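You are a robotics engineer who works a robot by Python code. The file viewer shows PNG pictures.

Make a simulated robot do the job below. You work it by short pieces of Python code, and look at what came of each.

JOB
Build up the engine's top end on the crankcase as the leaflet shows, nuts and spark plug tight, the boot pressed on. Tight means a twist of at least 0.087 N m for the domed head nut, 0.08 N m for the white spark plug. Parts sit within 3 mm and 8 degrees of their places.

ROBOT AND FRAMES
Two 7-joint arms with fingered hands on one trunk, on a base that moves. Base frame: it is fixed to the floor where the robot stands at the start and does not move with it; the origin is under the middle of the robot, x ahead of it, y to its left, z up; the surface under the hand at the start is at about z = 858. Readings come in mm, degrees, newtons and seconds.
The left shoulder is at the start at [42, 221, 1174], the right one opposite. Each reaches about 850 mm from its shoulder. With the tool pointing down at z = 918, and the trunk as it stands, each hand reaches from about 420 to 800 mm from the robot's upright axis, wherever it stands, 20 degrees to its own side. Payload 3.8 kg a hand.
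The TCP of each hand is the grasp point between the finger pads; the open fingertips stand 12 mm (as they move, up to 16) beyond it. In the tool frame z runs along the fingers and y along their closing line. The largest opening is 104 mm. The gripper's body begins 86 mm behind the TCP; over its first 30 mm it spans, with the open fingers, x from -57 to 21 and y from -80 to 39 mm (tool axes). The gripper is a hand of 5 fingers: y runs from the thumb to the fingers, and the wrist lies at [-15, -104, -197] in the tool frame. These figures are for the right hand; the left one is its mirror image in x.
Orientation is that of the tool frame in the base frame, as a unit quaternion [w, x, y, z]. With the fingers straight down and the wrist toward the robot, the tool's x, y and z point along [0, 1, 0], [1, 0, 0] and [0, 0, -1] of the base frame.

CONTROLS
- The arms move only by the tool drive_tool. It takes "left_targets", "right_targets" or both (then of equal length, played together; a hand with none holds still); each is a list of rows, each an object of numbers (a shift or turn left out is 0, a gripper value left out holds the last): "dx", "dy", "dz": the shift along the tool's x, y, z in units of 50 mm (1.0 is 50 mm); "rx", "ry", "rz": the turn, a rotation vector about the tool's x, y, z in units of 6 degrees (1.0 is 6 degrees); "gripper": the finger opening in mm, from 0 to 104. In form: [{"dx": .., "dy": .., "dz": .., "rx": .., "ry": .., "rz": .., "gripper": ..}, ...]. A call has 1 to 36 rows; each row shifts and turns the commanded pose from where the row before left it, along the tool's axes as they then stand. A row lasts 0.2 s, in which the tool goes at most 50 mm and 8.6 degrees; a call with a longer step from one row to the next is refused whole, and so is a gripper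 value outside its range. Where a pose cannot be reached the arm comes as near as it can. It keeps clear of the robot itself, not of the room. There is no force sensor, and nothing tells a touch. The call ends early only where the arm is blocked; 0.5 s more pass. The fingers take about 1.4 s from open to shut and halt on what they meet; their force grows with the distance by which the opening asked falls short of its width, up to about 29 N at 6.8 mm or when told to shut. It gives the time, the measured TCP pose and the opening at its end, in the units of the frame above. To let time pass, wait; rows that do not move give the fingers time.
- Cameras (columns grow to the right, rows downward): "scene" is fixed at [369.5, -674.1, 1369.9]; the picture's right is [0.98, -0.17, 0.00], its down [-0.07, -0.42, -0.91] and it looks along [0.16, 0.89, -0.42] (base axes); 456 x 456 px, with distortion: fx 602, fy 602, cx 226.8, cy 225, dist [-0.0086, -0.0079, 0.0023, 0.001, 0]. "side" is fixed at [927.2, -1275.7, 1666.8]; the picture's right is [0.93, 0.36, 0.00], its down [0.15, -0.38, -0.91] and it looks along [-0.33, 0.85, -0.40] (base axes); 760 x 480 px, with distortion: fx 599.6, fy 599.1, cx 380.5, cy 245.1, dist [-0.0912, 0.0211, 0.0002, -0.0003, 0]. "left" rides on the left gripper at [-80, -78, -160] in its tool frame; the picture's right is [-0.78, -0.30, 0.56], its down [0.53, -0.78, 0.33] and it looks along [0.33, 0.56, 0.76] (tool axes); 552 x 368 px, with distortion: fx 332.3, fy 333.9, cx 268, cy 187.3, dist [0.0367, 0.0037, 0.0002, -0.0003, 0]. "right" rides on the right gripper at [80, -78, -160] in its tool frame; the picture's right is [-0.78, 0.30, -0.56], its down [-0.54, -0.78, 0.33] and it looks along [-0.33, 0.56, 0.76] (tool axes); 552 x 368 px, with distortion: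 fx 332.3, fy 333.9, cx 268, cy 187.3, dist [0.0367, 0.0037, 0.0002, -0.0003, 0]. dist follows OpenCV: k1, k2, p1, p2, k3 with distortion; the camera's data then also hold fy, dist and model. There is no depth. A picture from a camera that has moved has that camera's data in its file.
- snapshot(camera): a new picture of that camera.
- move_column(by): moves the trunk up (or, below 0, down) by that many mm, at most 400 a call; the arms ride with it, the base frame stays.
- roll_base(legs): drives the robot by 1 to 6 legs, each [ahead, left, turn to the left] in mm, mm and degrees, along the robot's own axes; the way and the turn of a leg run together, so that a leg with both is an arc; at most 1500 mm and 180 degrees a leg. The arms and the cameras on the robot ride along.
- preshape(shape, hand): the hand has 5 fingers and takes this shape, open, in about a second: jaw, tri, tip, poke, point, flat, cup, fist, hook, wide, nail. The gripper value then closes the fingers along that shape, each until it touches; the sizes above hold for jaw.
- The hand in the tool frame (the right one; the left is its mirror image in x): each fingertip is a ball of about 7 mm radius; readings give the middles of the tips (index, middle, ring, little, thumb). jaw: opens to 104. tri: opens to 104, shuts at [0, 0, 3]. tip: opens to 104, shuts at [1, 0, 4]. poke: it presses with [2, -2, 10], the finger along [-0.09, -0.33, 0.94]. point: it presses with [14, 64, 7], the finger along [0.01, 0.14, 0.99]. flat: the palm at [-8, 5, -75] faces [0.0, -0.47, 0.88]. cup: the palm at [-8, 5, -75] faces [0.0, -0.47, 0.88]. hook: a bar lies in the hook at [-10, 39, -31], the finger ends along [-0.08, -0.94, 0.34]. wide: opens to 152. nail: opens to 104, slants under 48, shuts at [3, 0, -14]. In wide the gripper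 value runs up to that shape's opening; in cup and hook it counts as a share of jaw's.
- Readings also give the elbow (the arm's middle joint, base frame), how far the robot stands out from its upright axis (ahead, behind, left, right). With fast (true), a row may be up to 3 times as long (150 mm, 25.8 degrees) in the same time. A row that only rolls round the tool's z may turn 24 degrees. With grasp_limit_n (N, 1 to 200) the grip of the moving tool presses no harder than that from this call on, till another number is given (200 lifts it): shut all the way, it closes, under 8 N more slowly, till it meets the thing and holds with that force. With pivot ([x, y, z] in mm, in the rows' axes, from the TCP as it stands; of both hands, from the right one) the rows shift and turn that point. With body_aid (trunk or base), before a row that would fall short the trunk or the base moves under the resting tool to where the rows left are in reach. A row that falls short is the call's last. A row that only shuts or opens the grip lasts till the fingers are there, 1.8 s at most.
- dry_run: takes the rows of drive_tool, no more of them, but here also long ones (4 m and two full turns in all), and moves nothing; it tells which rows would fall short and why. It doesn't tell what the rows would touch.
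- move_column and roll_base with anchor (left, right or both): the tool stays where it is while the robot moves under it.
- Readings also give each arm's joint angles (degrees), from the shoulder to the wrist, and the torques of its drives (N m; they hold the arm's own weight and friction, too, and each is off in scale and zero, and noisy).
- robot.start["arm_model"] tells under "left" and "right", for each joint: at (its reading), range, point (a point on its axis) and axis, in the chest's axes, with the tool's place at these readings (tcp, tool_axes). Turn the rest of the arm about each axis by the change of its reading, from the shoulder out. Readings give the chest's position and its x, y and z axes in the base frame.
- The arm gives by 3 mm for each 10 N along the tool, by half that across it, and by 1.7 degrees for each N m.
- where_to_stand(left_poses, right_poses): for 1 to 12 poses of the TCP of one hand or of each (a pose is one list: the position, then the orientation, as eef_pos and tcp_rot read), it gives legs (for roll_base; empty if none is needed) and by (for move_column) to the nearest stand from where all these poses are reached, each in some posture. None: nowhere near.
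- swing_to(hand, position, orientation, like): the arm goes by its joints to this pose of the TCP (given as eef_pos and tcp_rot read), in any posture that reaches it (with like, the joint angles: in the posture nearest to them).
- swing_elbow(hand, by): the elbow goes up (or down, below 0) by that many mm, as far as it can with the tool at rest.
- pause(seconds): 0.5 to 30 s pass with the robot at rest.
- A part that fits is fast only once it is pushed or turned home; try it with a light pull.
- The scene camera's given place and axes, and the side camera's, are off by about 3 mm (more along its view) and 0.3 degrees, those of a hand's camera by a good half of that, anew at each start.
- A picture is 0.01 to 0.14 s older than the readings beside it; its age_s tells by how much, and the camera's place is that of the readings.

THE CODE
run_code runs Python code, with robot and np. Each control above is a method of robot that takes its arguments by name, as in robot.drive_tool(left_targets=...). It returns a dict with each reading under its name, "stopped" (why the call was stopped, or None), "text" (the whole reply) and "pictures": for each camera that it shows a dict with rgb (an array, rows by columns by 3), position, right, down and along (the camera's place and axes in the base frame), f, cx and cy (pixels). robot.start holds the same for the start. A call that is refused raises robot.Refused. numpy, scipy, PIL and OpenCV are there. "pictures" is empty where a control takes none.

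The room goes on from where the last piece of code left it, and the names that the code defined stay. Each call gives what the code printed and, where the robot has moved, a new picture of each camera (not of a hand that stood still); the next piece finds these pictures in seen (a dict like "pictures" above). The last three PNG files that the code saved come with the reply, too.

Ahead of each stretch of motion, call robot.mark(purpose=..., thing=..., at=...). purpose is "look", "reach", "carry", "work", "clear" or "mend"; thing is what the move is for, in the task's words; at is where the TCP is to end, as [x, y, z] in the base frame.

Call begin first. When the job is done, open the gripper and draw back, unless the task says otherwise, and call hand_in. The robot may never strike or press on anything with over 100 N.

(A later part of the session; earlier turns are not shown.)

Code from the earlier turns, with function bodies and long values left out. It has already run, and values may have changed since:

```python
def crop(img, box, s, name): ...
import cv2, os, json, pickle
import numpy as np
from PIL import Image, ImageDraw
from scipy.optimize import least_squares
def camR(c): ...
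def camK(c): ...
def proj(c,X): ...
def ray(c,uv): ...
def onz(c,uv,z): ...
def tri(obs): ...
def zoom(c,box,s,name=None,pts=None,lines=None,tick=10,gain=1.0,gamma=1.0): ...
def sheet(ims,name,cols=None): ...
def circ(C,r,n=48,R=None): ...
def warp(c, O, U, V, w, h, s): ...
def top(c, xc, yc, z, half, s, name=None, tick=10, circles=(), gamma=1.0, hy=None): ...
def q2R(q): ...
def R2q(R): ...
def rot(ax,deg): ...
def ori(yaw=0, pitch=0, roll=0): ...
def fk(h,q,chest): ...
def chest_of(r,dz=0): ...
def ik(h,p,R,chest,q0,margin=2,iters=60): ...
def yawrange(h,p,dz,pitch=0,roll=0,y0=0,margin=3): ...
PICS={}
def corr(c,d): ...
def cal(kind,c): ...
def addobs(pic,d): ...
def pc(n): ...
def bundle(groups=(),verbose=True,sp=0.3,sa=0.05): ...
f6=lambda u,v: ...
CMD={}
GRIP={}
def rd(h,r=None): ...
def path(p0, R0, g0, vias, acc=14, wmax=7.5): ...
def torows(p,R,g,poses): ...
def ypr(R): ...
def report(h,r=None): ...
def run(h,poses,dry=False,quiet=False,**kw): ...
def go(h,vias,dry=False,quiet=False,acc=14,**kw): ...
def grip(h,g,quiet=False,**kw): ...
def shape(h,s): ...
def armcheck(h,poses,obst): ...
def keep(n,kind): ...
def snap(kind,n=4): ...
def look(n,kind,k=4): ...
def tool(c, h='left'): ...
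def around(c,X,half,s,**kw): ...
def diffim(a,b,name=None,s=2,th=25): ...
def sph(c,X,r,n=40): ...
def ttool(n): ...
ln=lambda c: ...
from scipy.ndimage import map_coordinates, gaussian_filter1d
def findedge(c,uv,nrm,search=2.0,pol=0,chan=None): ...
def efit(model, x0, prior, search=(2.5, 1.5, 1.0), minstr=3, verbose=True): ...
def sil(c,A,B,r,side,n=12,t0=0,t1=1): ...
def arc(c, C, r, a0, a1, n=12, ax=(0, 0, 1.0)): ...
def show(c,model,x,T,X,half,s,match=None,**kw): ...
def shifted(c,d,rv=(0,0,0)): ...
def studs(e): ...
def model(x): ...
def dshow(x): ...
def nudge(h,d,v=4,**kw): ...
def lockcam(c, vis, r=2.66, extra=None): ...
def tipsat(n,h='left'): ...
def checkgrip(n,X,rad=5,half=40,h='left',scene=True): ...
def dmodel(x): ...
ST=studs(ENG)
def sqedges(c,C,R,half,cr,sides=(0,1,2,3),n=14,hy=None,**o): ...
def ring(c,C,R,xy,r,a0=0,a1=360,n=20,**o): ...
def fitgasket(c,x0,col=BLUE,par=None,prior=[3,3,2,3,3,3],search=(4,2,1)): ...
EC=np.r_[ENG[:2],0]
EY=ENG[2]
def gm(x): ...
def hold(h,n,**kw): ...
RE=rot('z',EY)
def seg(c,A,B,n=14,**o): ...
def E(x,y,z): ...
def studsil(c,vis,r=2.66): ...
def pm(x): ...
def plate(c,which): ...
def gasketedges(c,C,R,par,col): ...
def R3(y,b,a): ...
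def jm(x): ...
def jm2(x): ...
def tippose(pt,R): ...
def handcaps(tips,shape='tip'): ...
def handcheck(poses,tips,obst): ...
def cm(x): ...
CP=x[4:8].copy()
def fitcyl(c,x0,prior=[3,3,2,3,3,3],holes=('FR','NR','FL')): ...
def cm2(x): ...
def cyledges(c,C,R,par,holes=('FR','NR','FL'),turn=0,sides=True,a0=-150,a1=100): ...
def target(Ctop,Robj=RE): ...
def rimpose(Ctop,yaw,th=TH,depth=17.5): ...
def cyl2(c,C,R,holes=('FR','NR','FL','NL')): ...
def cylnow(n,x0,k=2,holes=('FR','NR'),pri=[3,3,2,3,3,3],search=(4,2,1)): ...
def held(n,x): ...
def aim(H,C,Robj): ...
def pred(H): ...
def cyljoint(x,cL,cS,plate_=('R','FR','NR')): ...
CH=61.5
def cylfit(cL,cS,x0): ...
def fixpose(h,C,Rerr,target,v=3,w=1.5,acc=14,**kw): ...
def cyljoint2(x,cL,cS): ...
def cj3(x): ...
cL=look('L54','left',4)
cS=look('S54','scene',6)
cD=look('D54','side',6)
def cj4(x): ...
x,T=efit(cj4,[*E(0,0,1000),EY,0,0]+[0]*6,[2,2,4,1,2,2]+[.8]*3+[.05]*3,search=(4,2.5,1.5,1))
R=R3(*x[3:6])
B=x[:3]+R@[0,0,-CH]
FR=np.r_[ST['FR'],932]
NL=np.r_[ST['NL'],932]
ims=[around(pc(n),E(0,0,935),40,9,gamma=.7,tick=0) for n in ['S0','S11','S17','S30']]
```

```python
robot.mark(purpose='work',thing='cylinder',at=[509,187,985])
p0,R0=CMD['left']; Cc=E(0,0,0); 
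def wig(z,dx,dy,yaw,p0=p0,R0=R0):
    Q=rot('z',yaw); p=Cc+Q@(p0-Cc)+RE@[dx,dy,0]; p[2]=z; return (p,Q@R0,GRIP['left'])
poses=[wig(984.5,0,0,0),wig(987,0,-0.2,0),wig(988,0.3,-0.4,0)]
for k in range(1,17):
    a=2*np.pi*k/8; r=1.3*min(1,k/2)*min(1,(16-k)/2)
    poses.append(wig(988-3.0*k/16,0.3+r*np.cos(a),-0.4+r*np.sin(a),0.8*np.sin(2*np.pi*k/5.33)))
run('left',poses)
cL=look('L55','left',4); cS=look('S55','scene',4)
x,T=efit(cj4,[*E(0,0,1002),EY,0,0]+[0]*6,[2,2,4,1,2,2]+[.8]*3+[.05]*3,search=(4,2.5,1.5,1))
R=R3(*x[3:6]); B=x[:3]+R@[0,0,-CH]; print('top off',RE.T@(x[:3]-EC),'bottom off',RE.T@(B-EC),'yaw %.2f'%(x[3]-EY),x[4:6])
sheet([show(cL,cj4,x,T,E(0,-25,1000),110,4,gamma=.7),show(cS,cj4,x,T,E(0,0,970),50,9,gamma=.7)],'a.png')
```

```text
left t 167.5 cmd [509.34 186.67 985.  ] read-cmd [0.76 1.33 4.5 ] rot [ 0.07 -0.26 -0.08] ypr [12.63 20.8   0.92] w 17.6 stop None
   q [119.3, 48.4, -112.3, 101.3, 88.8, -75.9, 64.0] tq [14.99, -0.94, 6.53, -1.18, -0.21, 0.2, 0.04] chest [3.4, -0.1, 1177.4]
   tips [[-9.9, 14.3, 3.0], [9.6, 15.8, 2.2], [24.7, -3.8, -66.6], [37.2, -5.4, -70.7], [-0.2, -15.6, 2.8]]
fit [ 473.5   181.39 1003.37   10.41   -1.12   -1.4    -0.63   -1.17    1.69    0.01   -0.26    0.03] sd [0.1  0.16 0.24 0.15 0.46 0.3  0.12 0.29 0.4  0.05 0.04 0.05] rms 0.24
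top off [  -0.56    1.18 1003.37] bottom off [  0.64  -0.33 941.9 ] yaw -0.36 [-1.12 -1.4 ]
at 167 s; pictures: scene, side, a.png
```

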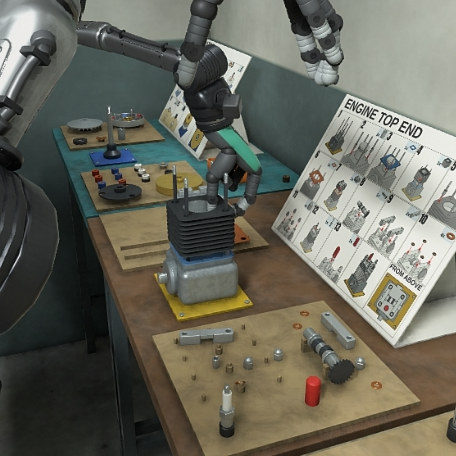

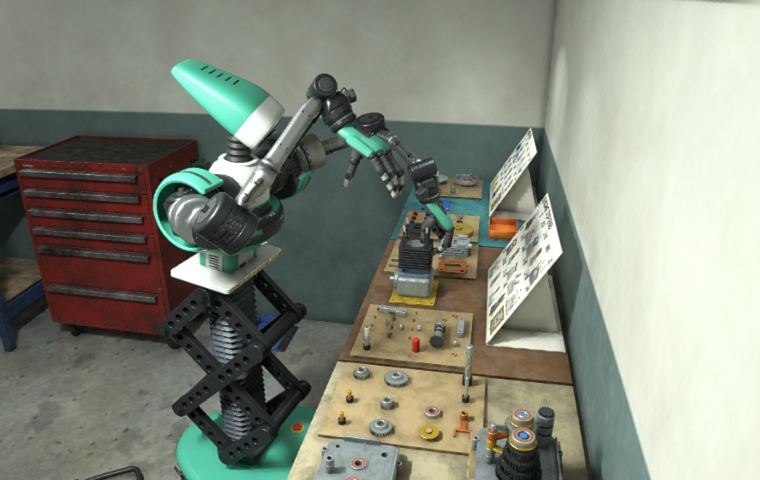

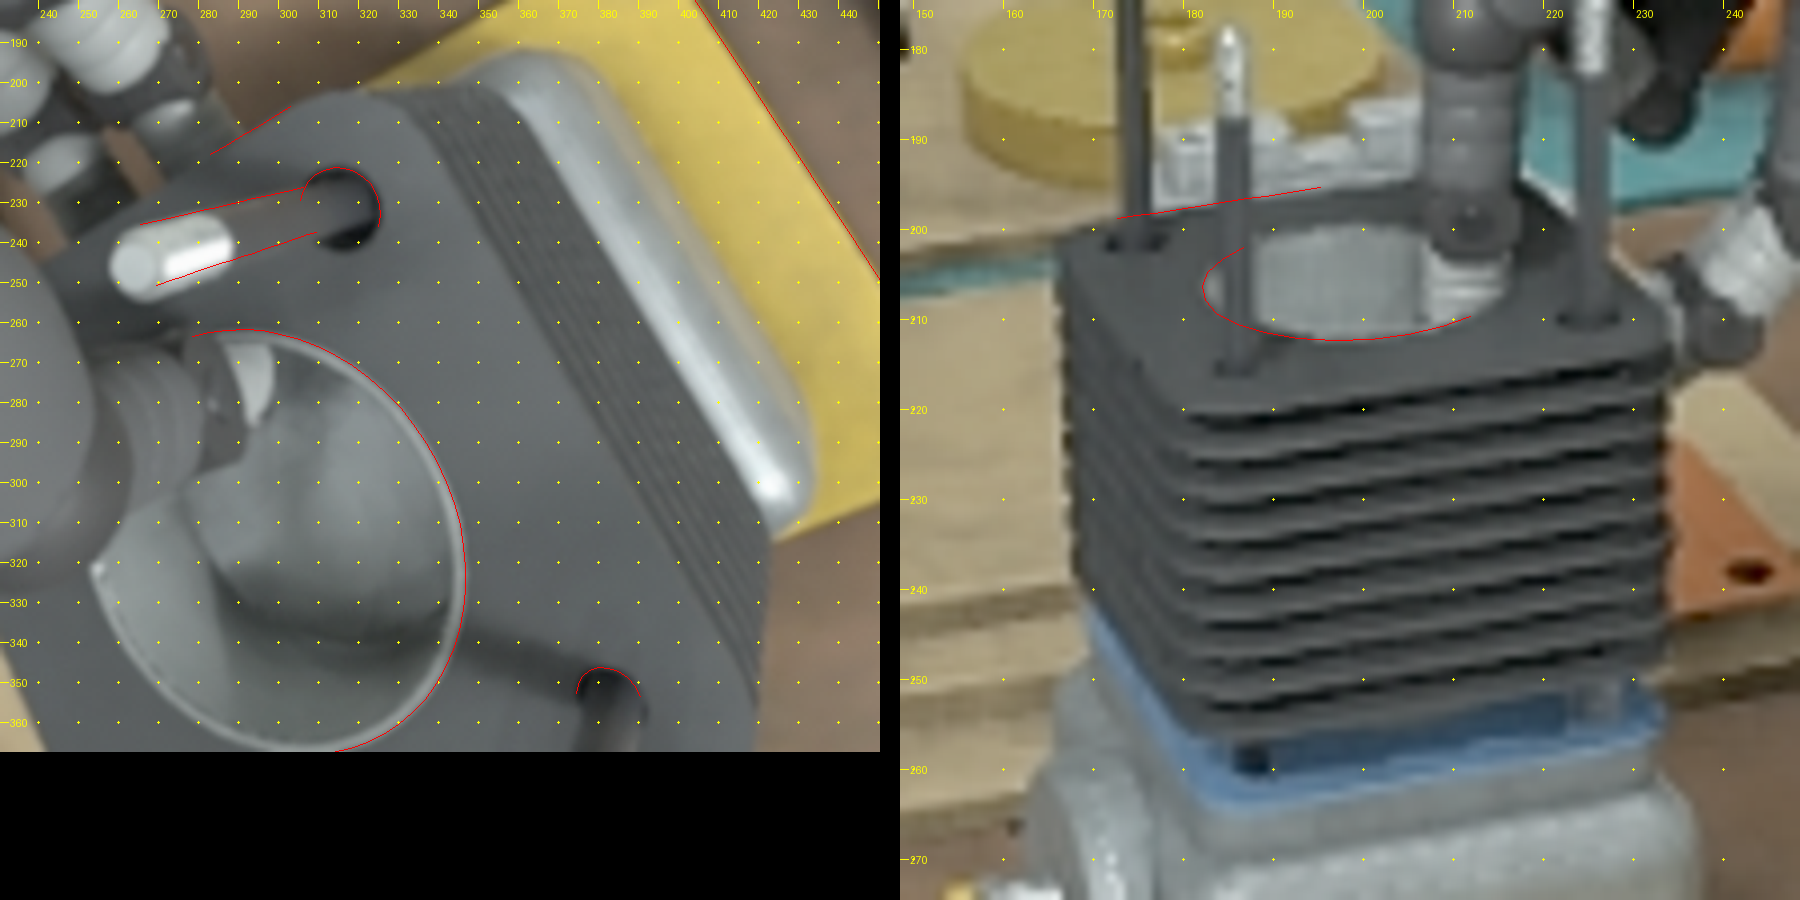

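```python
def mk(cL,cS,withbottom=True):
    def m(x):
        b=shifted(cL,x[6:9],x[9:12]); C=x[:3]; R=R3(*x[3:6]); Hh=CP[0]; hh=61.2
        f=lambda c,a,b_,n=10,**o:(c,C+np.linspace(a,b_,n)@R.T,o)
        out=[ring(b,C,R,(0,0),CP[1],-200,-10,n=36,pol=-1),ring(b,C,R,(31.06,-31.06),CP[2],-150,40,n=14),ring(b,C,R,(-31.06,-31.06),CP[3],-100,60,n=10),f(b,[Hh,-32,0],[Hh,-19,0],6),
             f(b,[28,-Hh,-hh],[-28,-Hh,-hh],14,pol=0)]
        out+=studsil(b,dict(FR=(1050,1062)),r=x[12])
        out+=[f(cS,[-30,Hh,0],[8,Hh,0],12),ring(cS,C,R,(0,0),CP[1],120,300,14,pol=-1,w=.6)]
        return out
    return m
res={}
ims=[]
for n,z in (('53',1033.6),('54',1003.3),('55',1003.3)):
    cL=pc('L'+n); cS=pc('S'+n); m=mk(cL,cS)
    x,T=efit(m,[*E(-.5,1,z),EY,0,-1]+[0]*6+[3],[2,2,2,1,2,2]+[1.5]*3+[.05]*3+[.3],search=(3,2,1.5,1))
    R=R3(*x[3:6]); B=x[:3]+R@[0,0,-CH]; print(n,'top off',RE.T@(x[:3]-EC),'bottom off',RE.T@(B-EC),'yaw %.2f'%(x[3]-EY),x[4:6])
    ims.append(show(cL,m,x,T,E(0,-32,z),80,4.2,gamma=.6,tick=0))
sheet(ims,'a.png')
# fin slopes in the scene picture
def finslope(n,ztop):
    c=pc('S'+n); a=warp(c,E(-32,-45.3,ztop+4),RE[:,0],[0,0,-1],64,72,4).astype(float).mean(2)
    a-=gaussian_filter1d(a,12,axis=0); best=[]
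    for s in np.arange(-3,3.01,.05):
        pr=np.mean([map_coordinates(a,[np.arange(30,250)+np.tan(np.radians(s))*(j-128),np.full(220,j)],order=1) for j in range(0,256,4)],0); best.append((pr.var(),s))
    return max(best)[1]
print([(n,round(finslope(n,z),2)) for n,z in (('51',1119.4),('52',1079.4),('53',1033.6),('54',1003.3),('55',1003.3))])
sheet([Image.fromarray(warp(pc('S'+n),E(-55,-45.3,z+10),RE[:,0],[0,0,-1],110,100,5)) for n,z in (('51',1119.4),('53',1033.6),('55',1003.3))],'b.png')
```

```text
fit [ 473.46  181.41 1033.38   10.53   -0.67   -0.01   -0.26   -0.46    0.41   -0.01    0.     -0.      2.98] sd [0.09 1.12 0.47 0.12 0.39 0.08 0.14 1.12 0.51 0.05 0.05 0.05 0.08] rms 0.21
53 top off [  -0.6     1.21 1033.38] bottom off [  0.12   1.19 971.88] yaw -0.24 [-0.67 -0.01]
fit [ 473.77  182.02 1003.15   10.51   -0.73   -1.61   -0.91    0.23    1.64   -0.01    0.01    0.      2.97] sd [0.1  1.15 0.51 0.13 0.43 0.09 0.11 1.14 0.58 0.05 0.05 0.05 0.07] rms 0.19
54 top off [  -0.18    1.75 1003.15] bottom off [  0.6    0.02 941.68] yaw -0.26 [-0.73 -1.61]
fit [ 473.83  182.34 1003.01   10.49   -0.71   -1.6     0.44   -0.18    1.37   -0.01    0.     -0.      2.97] sd [0.1  1.17 0.52 0.13 0.41 0.08 0.11 1.16 0.58 0.05 0.05 0.05 0.07] rms 0.20
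55 top off [  -0.06    2.05 1003.01] bottom off [  0.69   0.32 941.54] yaw -0.28 [-0.71 -1.6 ]
[('51', np.float64(-0.0)), ('52', np.float64(-0.0)), ('53', np.float64(-0.0)), ('54', np.float64(-0.0)), ('55', np.float64(-0.0))]
at 167 s; pictures: b.png
```

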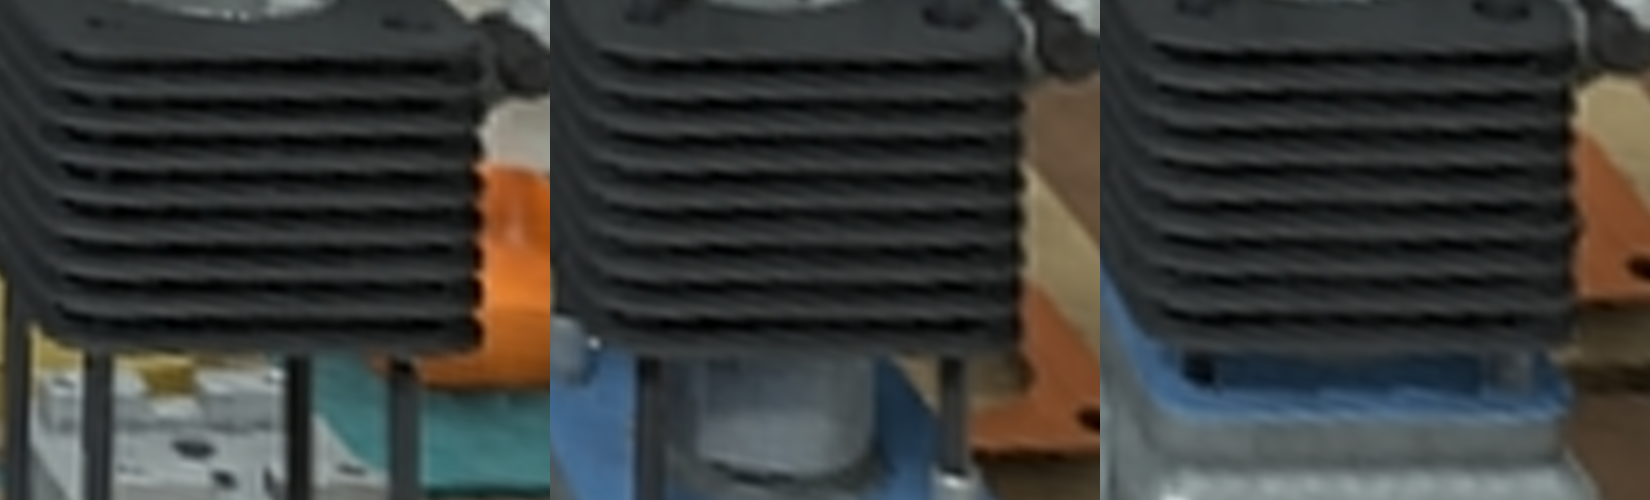

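```python
cS=look('S55','scene',16)
def prof(c,C,z0,z1,half=9,s=10):
    v=np.r_[C,0]-c['position']*[1,1,0]; v/=np.linalg.norm(v); e=np.array([v[1],-v[0],0])
    return warp(c,np.r_[C,z1]-e*half,e,[0,0,-1],2*half,z1-z0,s)
ims=[]
for n in ('S0','S11','S17','S30','S51','S53','S55'):
    a=prof(pc(n),ST['FR'],920,965,12,12); a=(255*(a/255.)**.7).astype(np.uint8); im=Image.fromarray(a); d=ImageDraw.Draw(im)
    for u in (-4.9,0,4.9): d.line([(144+u*12,0),(144+u*12,20)],fill=(255,0,0)); d.line([(144+u*12,450),(144+u*12,540)],fill=(255,0,0))
    ims.append(im)
for n in ('L17','L23','L25','L27','L38','L49','L51'):
    a=prof(pc(n),ST['FR'],920,965,12,12); a=(255*(a/255.)**.7).astype(np.uint8); im=Image.fromarray(a); d=ImageDraw.Draw(im)
    for u in (-4.9,0,4.9): d.line([(144+u*12,0),(144+u*12,20)],fill=(255,0,0)); d.line([(144+u*12,450),(144+u*12,540)],fill=(255,0,0))
    ims.append(im); v=np.r_[ST['FR'],935]-pc(n)['position']; print(n,RE.T@v)
sheet(ims,'a.png',7)
```

```text
L17 [ 119.24   40.13 -295.15]
L23 [ 118.54   46.68 -289.12]
L25 [ 119.76   47.77 -269.12]
L27 [  51.31  184.67 -143.1 ]
L38 [ 115.46 -103.06 -351.36]
L49 [   9.04   47.04 -357.83]
L51 [   7.25   51.56 -345.83]
at 167 s; pictures: none, as the robot has not moved
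```

View /workdir/runs/start0/a.png

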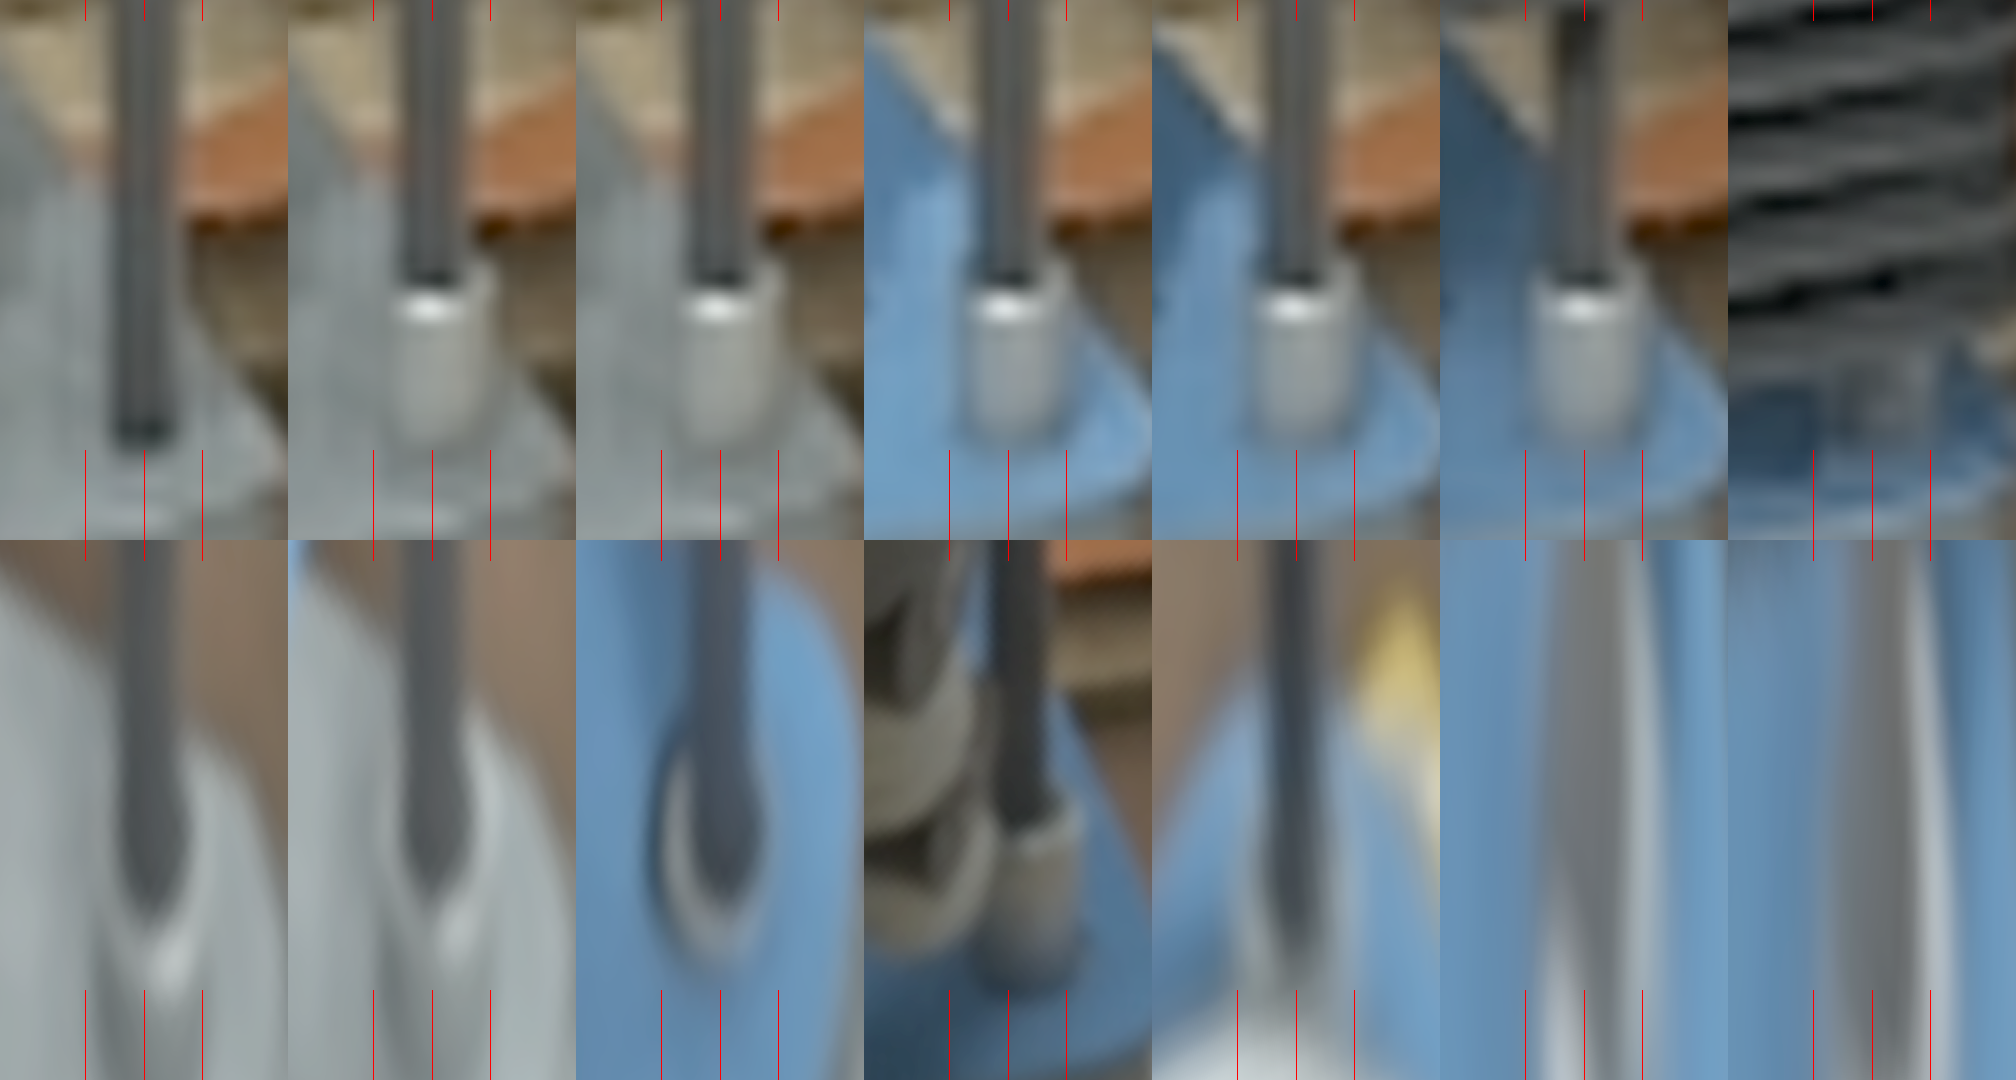

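```python
p0,R0=CMD['left']
def P(dx,dy,z,p0=p0): q=p0+RE@[dx,dy,0]; q[2]=z; return q
poses=[(P(*a),R0,5) for a in [(0,-.3,987),(0.2,-1,989),(0.5,-1.8,990),(0.8,-2.4,990),(0.8,-2.4,989),(0.8,-2.4,988),(0.8,-2.4,987),(0.8,-2.4,986),(0.8,-2.4,985),(0.8,-2.4,984.2)]]
run('left',poses)
def meas(n,z=1002):
    cL=look('L'+n,'left',4); cS=look('S'+n,'scene',4); m=mk(cL,cS)
    x,T=efit(m,[*E(0,0,z),EY,0,-.5]+[0]*6+[3],[2,2,3,1,2,2]+[1.5]*3+[.05]*3+[.1],search=(4,2.5,1.5,1))
    R=R3(*x[3:6]); B=x[:3]+R@[0,0,-CH]; print(n,'top off',RE.T@(x[:3]-EC),'bottom off',RE.T@(B-EC),'yaw %.2f'%(x[3]-EY),x[4:6])
    sheet([show(cL,m,x,T,E(0,-25,1000),110,4,gamma=.7),show(cS,m,x,T,E(0,0,970),50,9,gamma=.7)],'a.png'); return x
x=meas('56',1001)
```

```text
left t 169.5 cmd [510.57 184.46 984.2 ] read-cmd [-0.47  2.54  4.4 ] rot [ 0.34 -0.07 -0.3 ] ypr [12.53 20.93  1.25] w 18.1 stop None
   q [119.1, 48.0, -112.0, 101.1, 88.7, -76.1, 64.1] tq [14.02, -1.12, 7.27, -0.85, 0.31, 0.93, 0.13] chest [2.4, 0.8, 1178.9]
   tips [[-8.2, 13.6, 1.7], [9.6, 15.8, 2.2], [24.7, -3.8, -66.6], [37.2, -5.4, -70.7], [2.0, -16.3, 2.8]]
fit [ 473.88  180.73 1004.02   10.42   -0.17   -1.55    0.56   -0.59    2.16   -0.01   -0.     -0.      2.55] sd [0.1  1.25 0.56 0.15 0.43 0.09 0.11 1.24 0.63 0.05 0.05 0.05 0.07] rms 0.21
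56 top off [  -0.31    0.46 1004.02] bottom off [ -0.14  -1.2  942.55] yaw -0.35 [-0.17 -1.55]
at 170 s; pictures: scene, side, a.png
```

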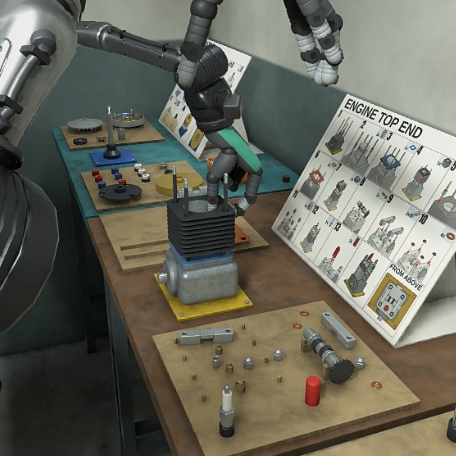

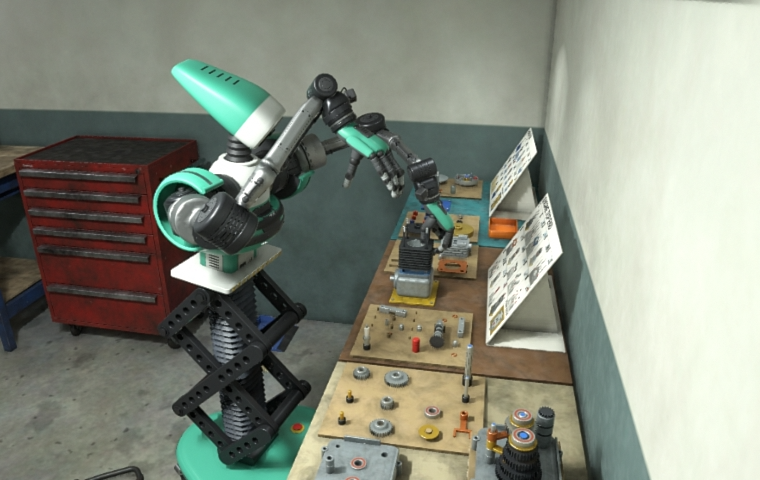

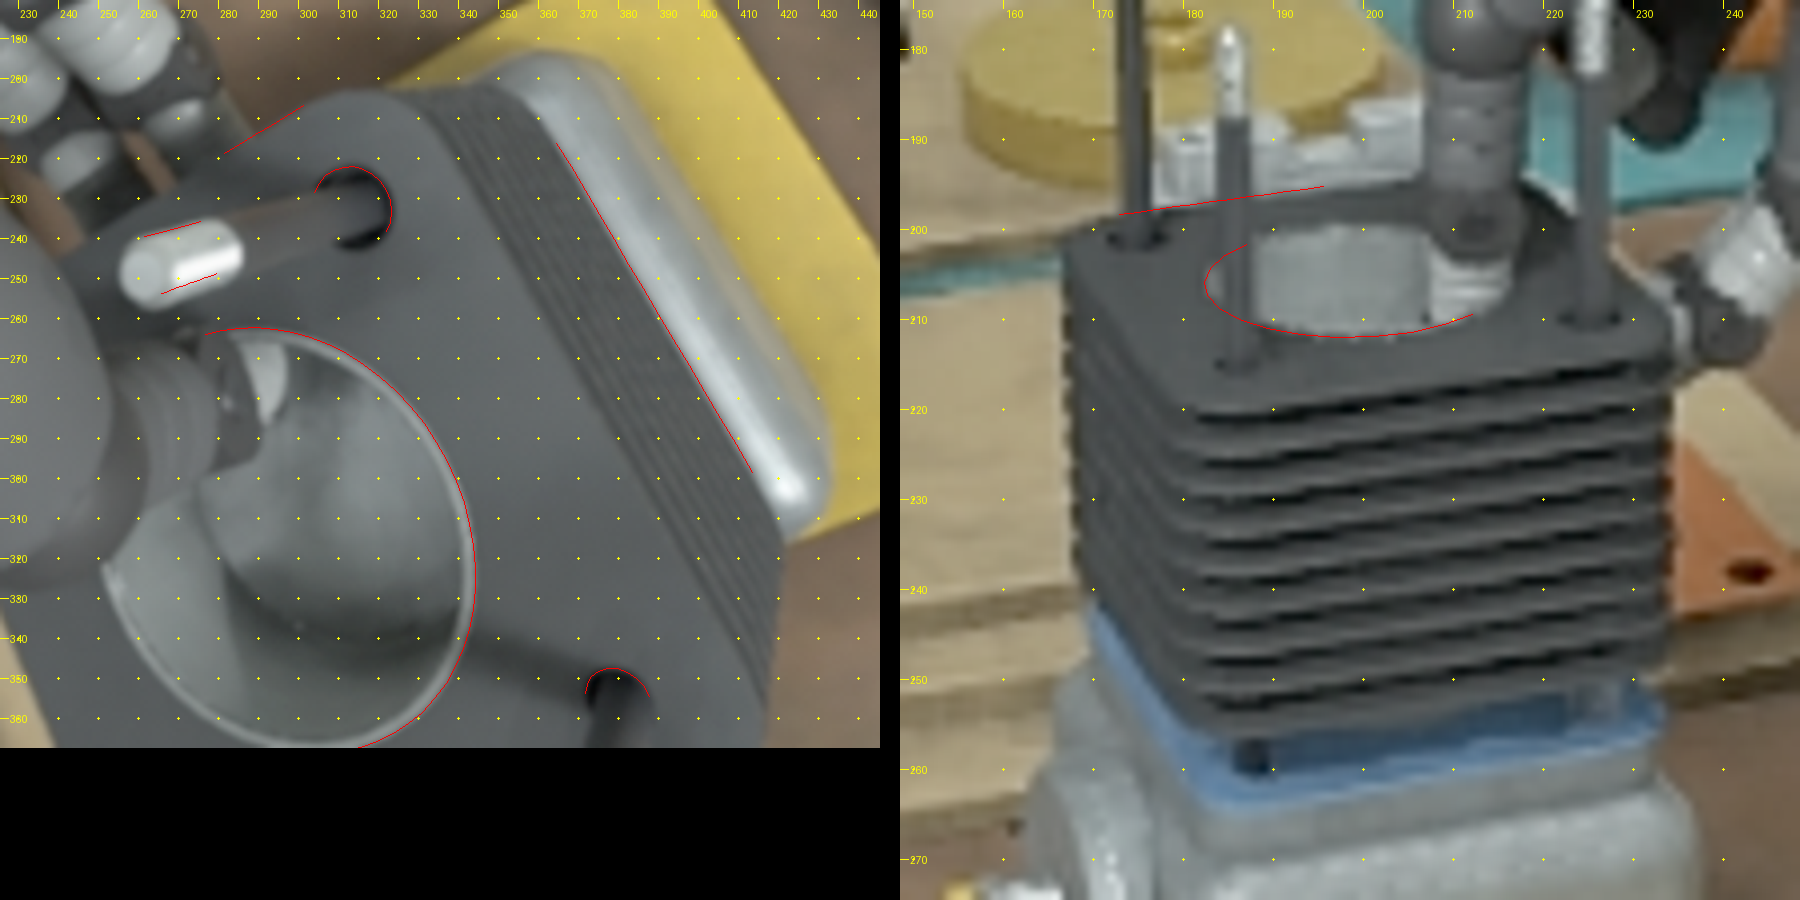

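```python
cS=look('S56','scene',16); cD=look('D56','side',12)
def reg(a,b,box):
    x0,y0,x1,y1=box; A=a['rgb'].astype(float).mean(2); B=b['rgb'].astype(float).mean(2)
    A=cv2.GaussianBlur(A,(0,0),.7); B=cv2.GaussianBlur(B,(0,0),.7)
    yy,xx=np.mgrid[y0:y1,x0:x1]
    f=lambda p:(map_coordinates(B,[yy+p[1],xx+p[0]],order=3)*p[2]+p[3]-A[yy,xx]).ravel()
    return least_squares(f,[0,0,1,0]).x[:2]
for a,b in (('S54','S55'),('S55','S56')):
    print(a,b)
    for nm,box in dict(bore=(178,198,205,214),finsL=(178,217,190,256),finsR=(218,213,236,247),botL=(176,248,184,258),finsM=(192,215,215,250),dowel=(220,251,230,256),leftedge=(163,203,170,238),ref=(180,262,230,290)).items(): print('  ',nm,reg(pc(a),pc(b),box))
sheet([around(pc(n),E(0,-40,942),40,12,gamma=.5,tick=0) for n in ('S55','S56')],'a.png')
```

```text
S54 S55
   bore [ 0.03 -0.05]
   finsL [ 0.   -0.01]
   finsR [-0.02 -0.02]
   botL [0.02 0.01]
   finsM [ 0.01 -0.01]
   dowel [-0.   -0.01]
   leftedge [0. 0.]
   ref [-0. -0.]
S55 S56
   bore [ 0.21 -0.23]
   finsL [ 0.27 -0.32]
   finsR [0.26 0.  ]
   botL [ 0.06 -0.38]
   finsM [-0.97  0.02]
   dowel [0.13 0.04]
   leftedge [ 0.39 -0.29]
   ref [ 0. -0.]
at 170 s; pictures: a.png
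```

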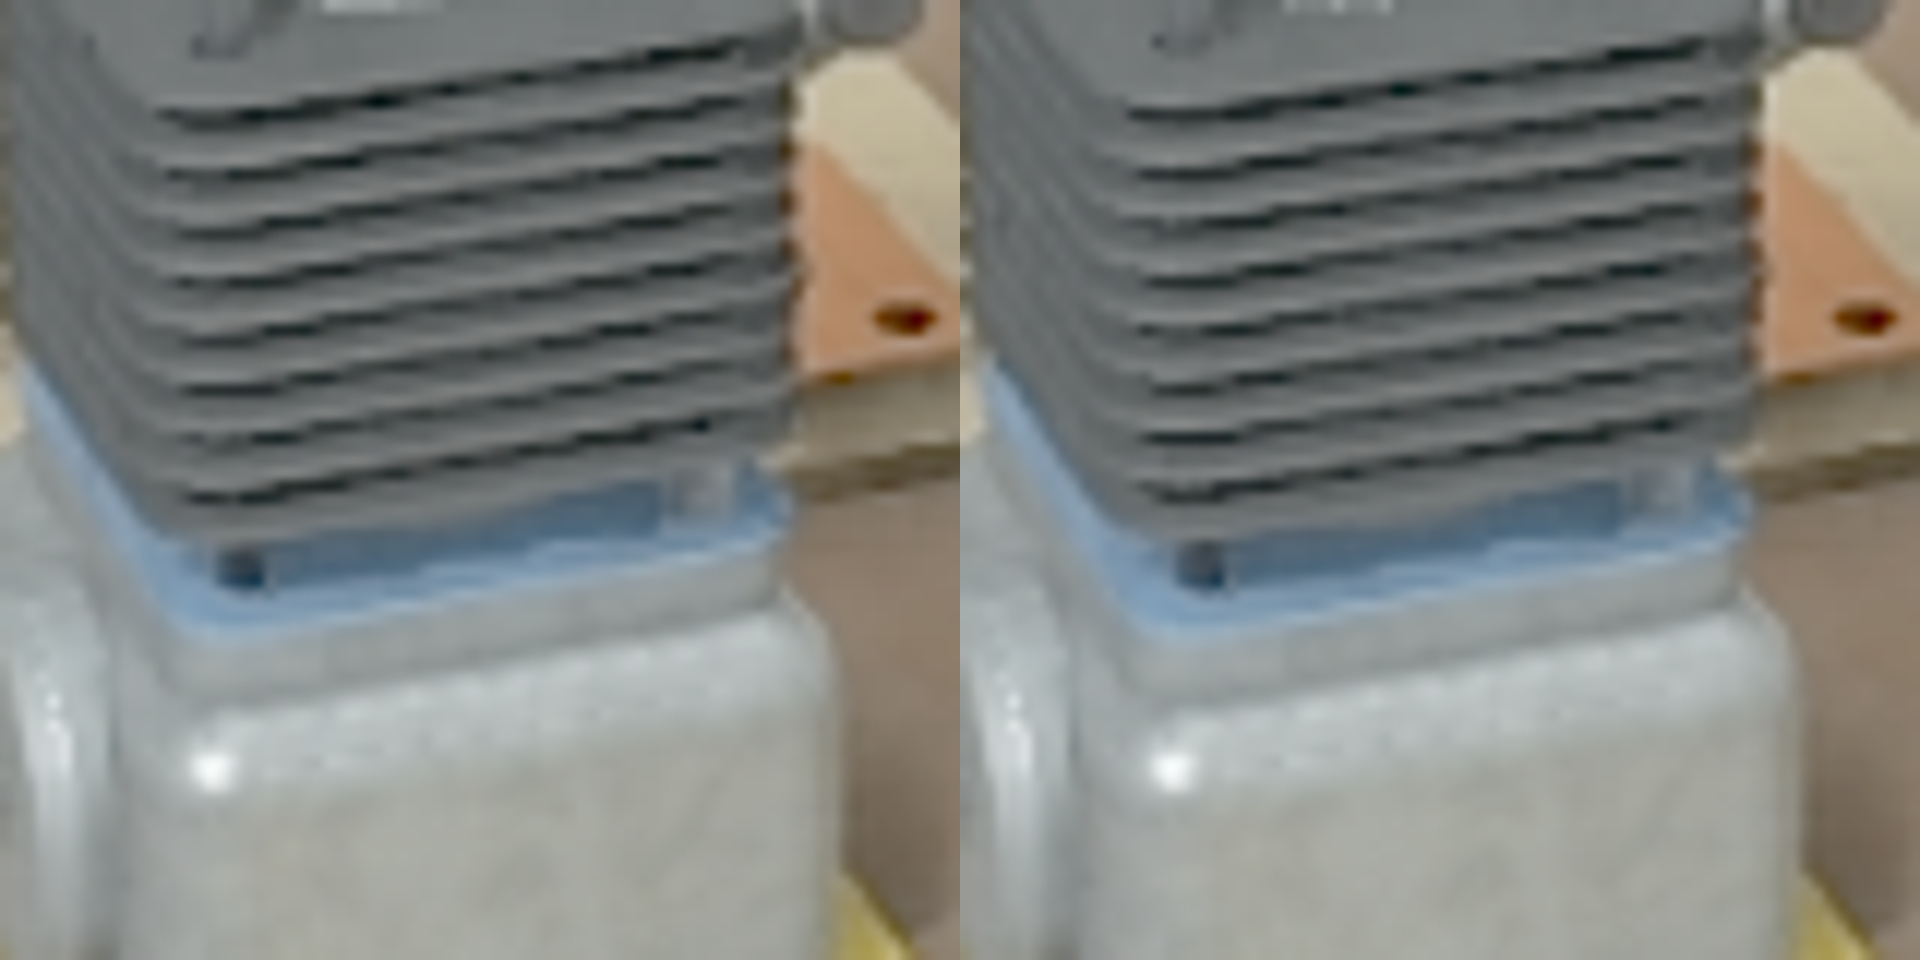

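```python
cL=look('L56','left',16)
ims=[]
for n,z in (('53',1033.4),('55',1003.3),('56',1003.6)):
    c=pc('L'+n)
    for s in ('FR','NR'):
        im=top(c,*(ST[s]),z,12,20,tick=0,gamma=.5,circles=[(*ST[s],2.66),(*ST[s],5.24 if s=='FR' else 3.56)]); ims.append(im)
sheet([ims[i] for i in (0,2,4,1,3,5)],'a.png',3)
zoom(cL,(230,170,450,368),7,'b.png',gamma=.55,tick=0)
```

```text
at 170 s; pictures: a.png, b.png
```

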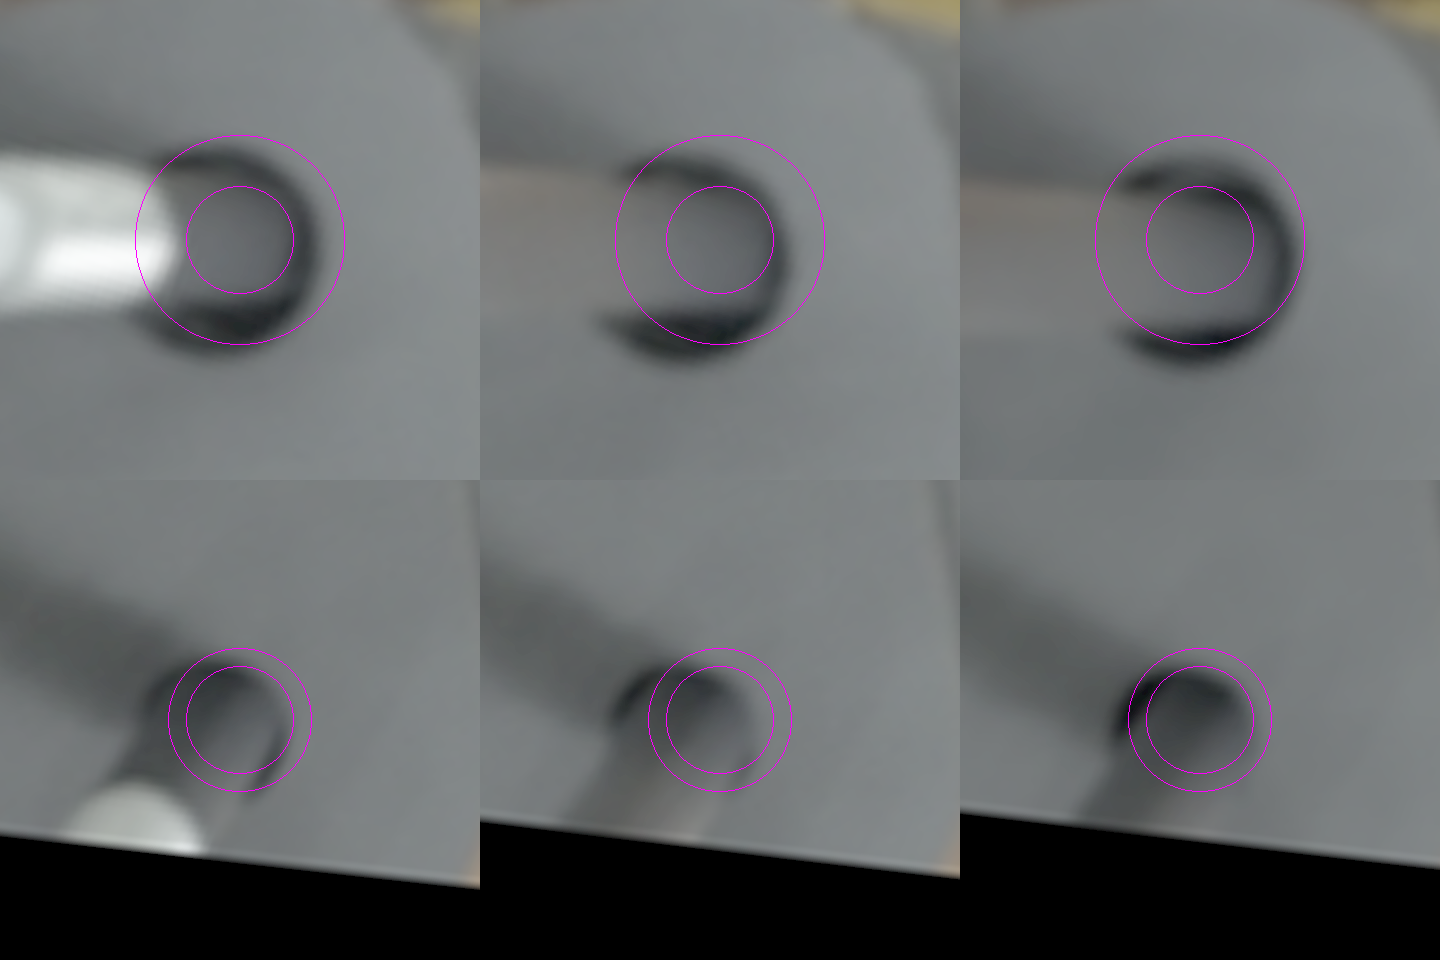

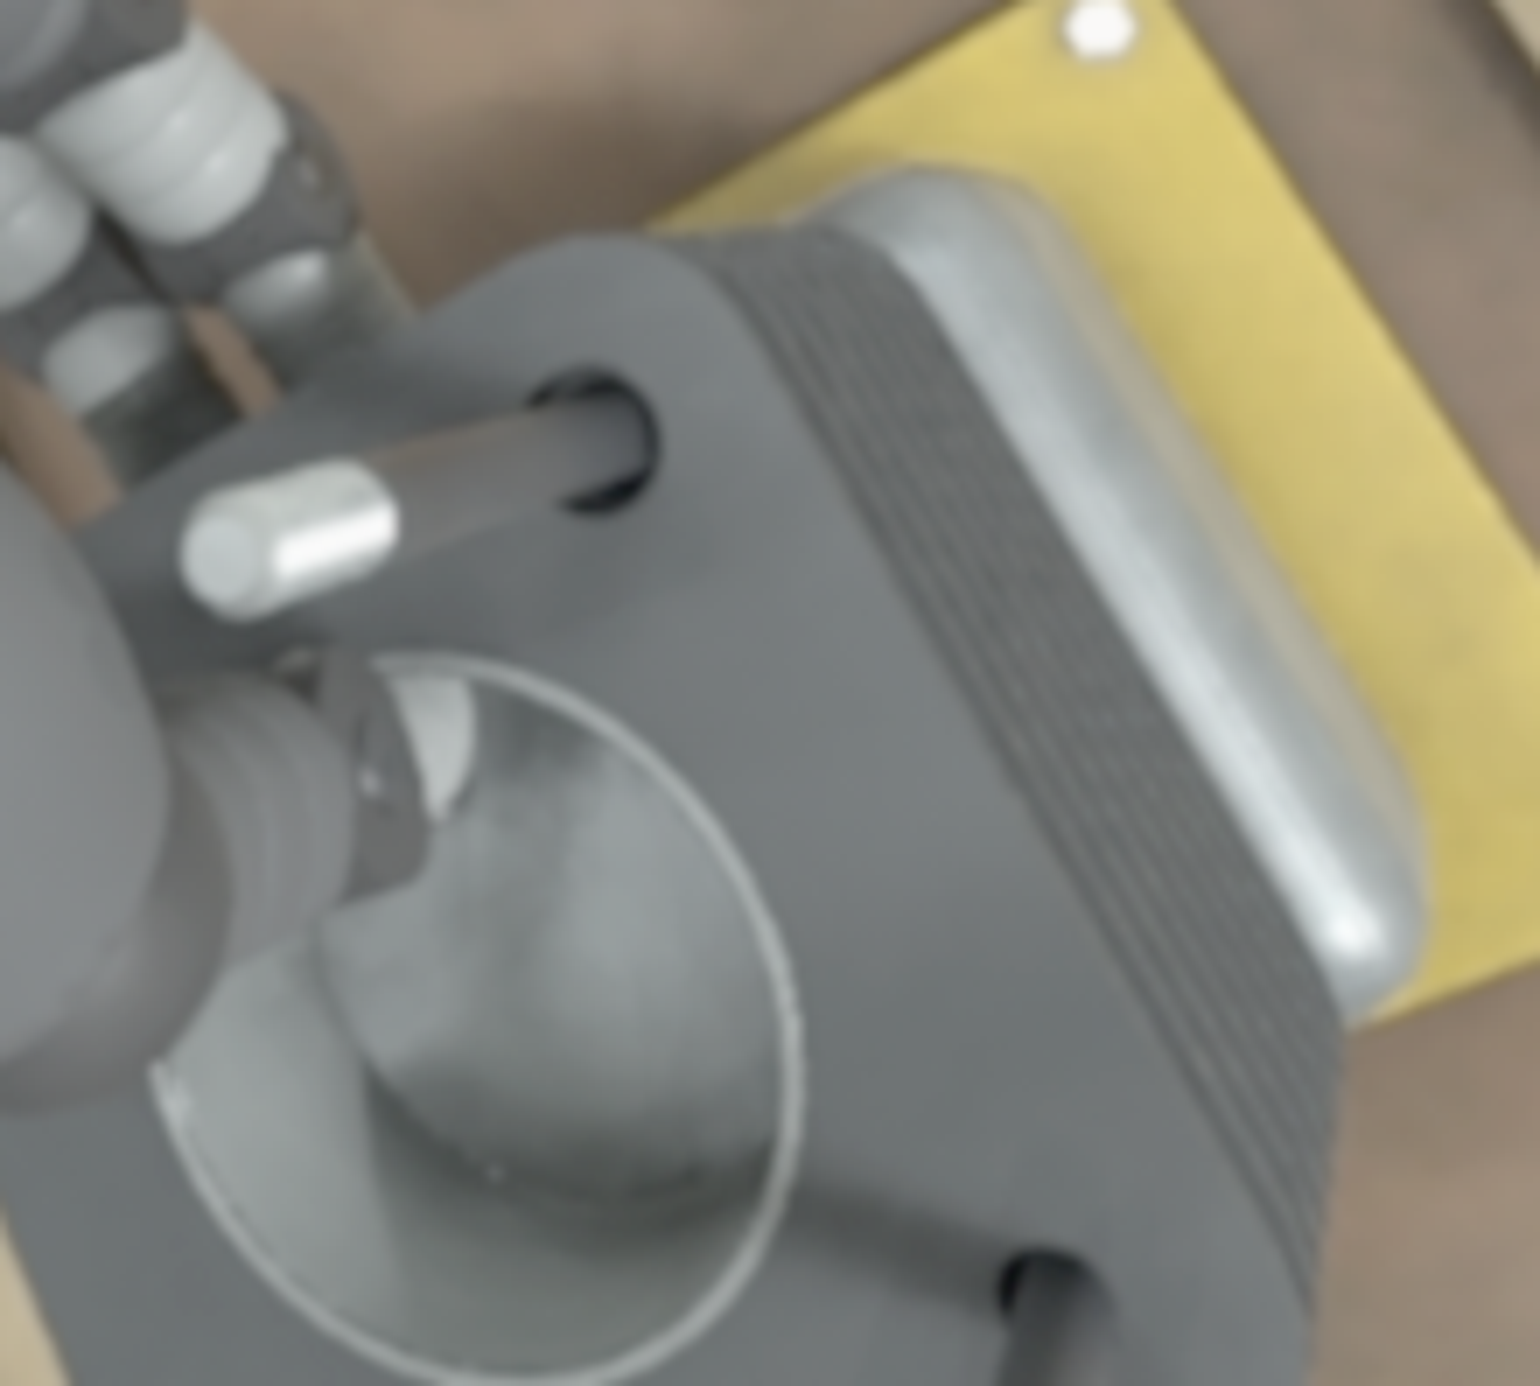

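```python
def face(n,O,U,w,z,s=6): return warp(pc(n),np.array(O)*[1,1,0]+[0,0,z+6],U,[0,0,-1],w,75,s).astype(float).mean(2)
def regz(A,B):
    A=cv2.GaussianBlur(A,(0,0),3); B=cv2.GaussianBlur(B,(0,0),3)
    A=A-cv2.GaussianBlur(A,(0,0),20); B=B-cv2.GaussianBlur(B,(0,0),20)
    a=A.mean(1); b=B.mean(1); t=np.arange(60,370)
    sc=[(np.corrcoef(a[t],np.interp(t+d,np.arange(len(b)),b))[0,1],d) for d in np.arange(-20,20,.1)]
    return round(-max(sc)[1]/6,2),round(max(sc)[0],2)
regs={'-y face near':(E(-32,-45.3,0),RE[:,0],16),'-y face far':(E(16,-45.3,0),RE[:,0],16),'-x face left':(E(-45.3,34,0),-RE[:,1],22),'-x face right':(E(-45.3,-10,0),-RE[:,1],22)}
Z={'51':1119.4,'52':1079.4,'53':1033.4,'54':1003.4,'55':1003.4,'56':1003.4}
for n in ('52','54','55','56'):
    print(n,{k:regz(face('S53',*v,Z['53']),face('S'+n,*v,Z[n])) for k,v in regs.items()})
ims=[]
for n in ('53','55','56'):
    a=warp(pc('S'+n),E(-45.3,60,Z[n]+10),-RE[:,1],[0,0,-1],120,95,5); ims.append(Image.fromarray((255*(a/255.)**.5).astype(np.uint8)))
sheet(ims,'a.png')
```

```text
52 {'-y face near': (np.float64(-1.15), np.float64(0.99)), '-y face far': (np.float64(-1.1), np.float64(1.0)), '-x face left': (np.float64(-1.1), np.float64(0.91)), '-x face right': (np.float64(-1.38), np.float64(0.98))}
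54 {'-y face near': (np.float64(1.18), np.float64(0.99)), '-y face far': (np.float64(1.08), np.float64(0.99)), '-x face left': (np.float64(-0.7), np.float64(0.91)), '-x face right': (np.float64(0.83), np.float64(0.91))}
55 {'-y face near': (np.float64(1.2), np.float64(0.99)), '-y face far': (np.float64(1.12), np.float64(0.99)), '-x face left': (np.float64(-0.73), np.float64(0.91)), '-x face right': (np.float64(0.78), np.float64(0.91))}
56 {'-y face near': (np.float64(1.53), np.float64(0.99)), '-y face far': (np.float64(1.03), np.float64(0.99)), '-x face left': (np.float64(0.67), np.float64(0.89)), '-x face right': (np.float64(1.98), np.float64(0.86))}
at 170 s; pictures: a.png
```

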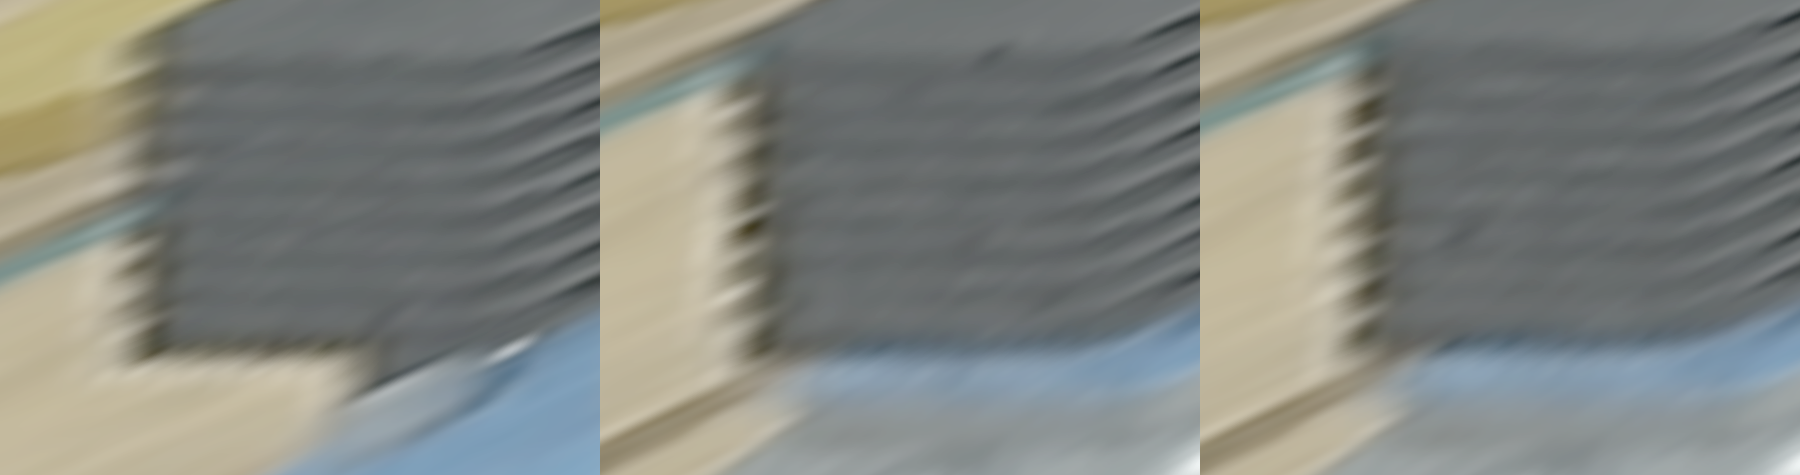

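```python
p0,R0=CMD['left']; ey=RE[:,1]; ex=RE[:,0]
def W2(z,dx,dy,phi,yaw,rho=0,p0=p0,R0=R0):
    q=p0+RE@[dx,dy,0]; q[2]=z; Q=rot('z',yaw); c=E(-31,31,0)*0+E(0,0,0); q=c+Q@(q-c)
    return (q,Q@rot(ey,phi)@rot(ex,rho)@R0,5)
seq=[(985.5,-.5,.4,-.5,0),(986.5,-1.2,.8,-1.3,0),(986.8,-1.8,1.1,-2.1,0.5),(986.8,-2.2,1.2,-2.8,1.2),(986.6,-2.4,1.2,-3,1.2),(986.5,-2.4,1.2,-3,0),(986.4,-2.4,1.2,-3,-1.2),(986.3,-2.4,1.2,-3,-1.2),(986.2,-2.2,1.2,-2.6,0),(986,-2,1.2,-2.2,.4),(985.6,-1.8,1.2,-1.8,0.2),(985,-1.6,1.2,-1.5,0)]
run('left',[W2(*a) for a in seq])
x=meas('57',1002)
for nm,box in dict(bore=(178,198,205,214),finsL=(178,217,190,256),finsR=(218,213,236,247),botL=(176,248,184,258),dowel=(220,251,230,256),leftedge=(163,203,170,238)).items(): print('  ',nm,reg(pc('S55'),pc('S57'),box))
```

```text
left t 172.4 cmd [508.78 185.34 985.  ] read-cmd [ 0.32  2.06 -0.6 ] rot [-0.03 -0.09  0.15] ypr [12.82 19.48  0.8 ] w 18.0 stop None
   q [118.8, 49.2, -112.0, 103.1, 86.5, -75.3, 66.0] tq [18.5, -0.08, 8.97, -1.29, -0.23, 0.32, 0.05] chest [2.9, -0.1, 1178.2]
   tips [[-7.9, 15.3, 3.7], [9.2, 16.4, 2.8], [24.7, -3.8, -66.6], [37.2, -5.4, -70.7], [1.2, -15.1, 2.7]]
fit [473.91 180.6  996.22  11.27  -1.62  -0.46  -1.     0.71   0.1   -0.     0.01  -0.     3.08] sd [0.13 1.11 0.51 0.12 0.39 0.08 0.15 1.11 0.55 0.05 0.05 0.05 0.07] rms 0.19
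57 top off [ -0.31   0.33 996.22] bottom off [  1.43  -0.15 934.75] yaw 0.50 [-1.62 -0.46]
   bore [-0.13  4.31]
   finsL [-1.69  0.71]
   finsR [ 0.7  -0.11]
   botL [-1.51  1.35]
   dowel [ 1.53 -1.44]
   leftedge [0.05 0.1 ]
at 172 s; pictures: scene, left, side, a.png
```

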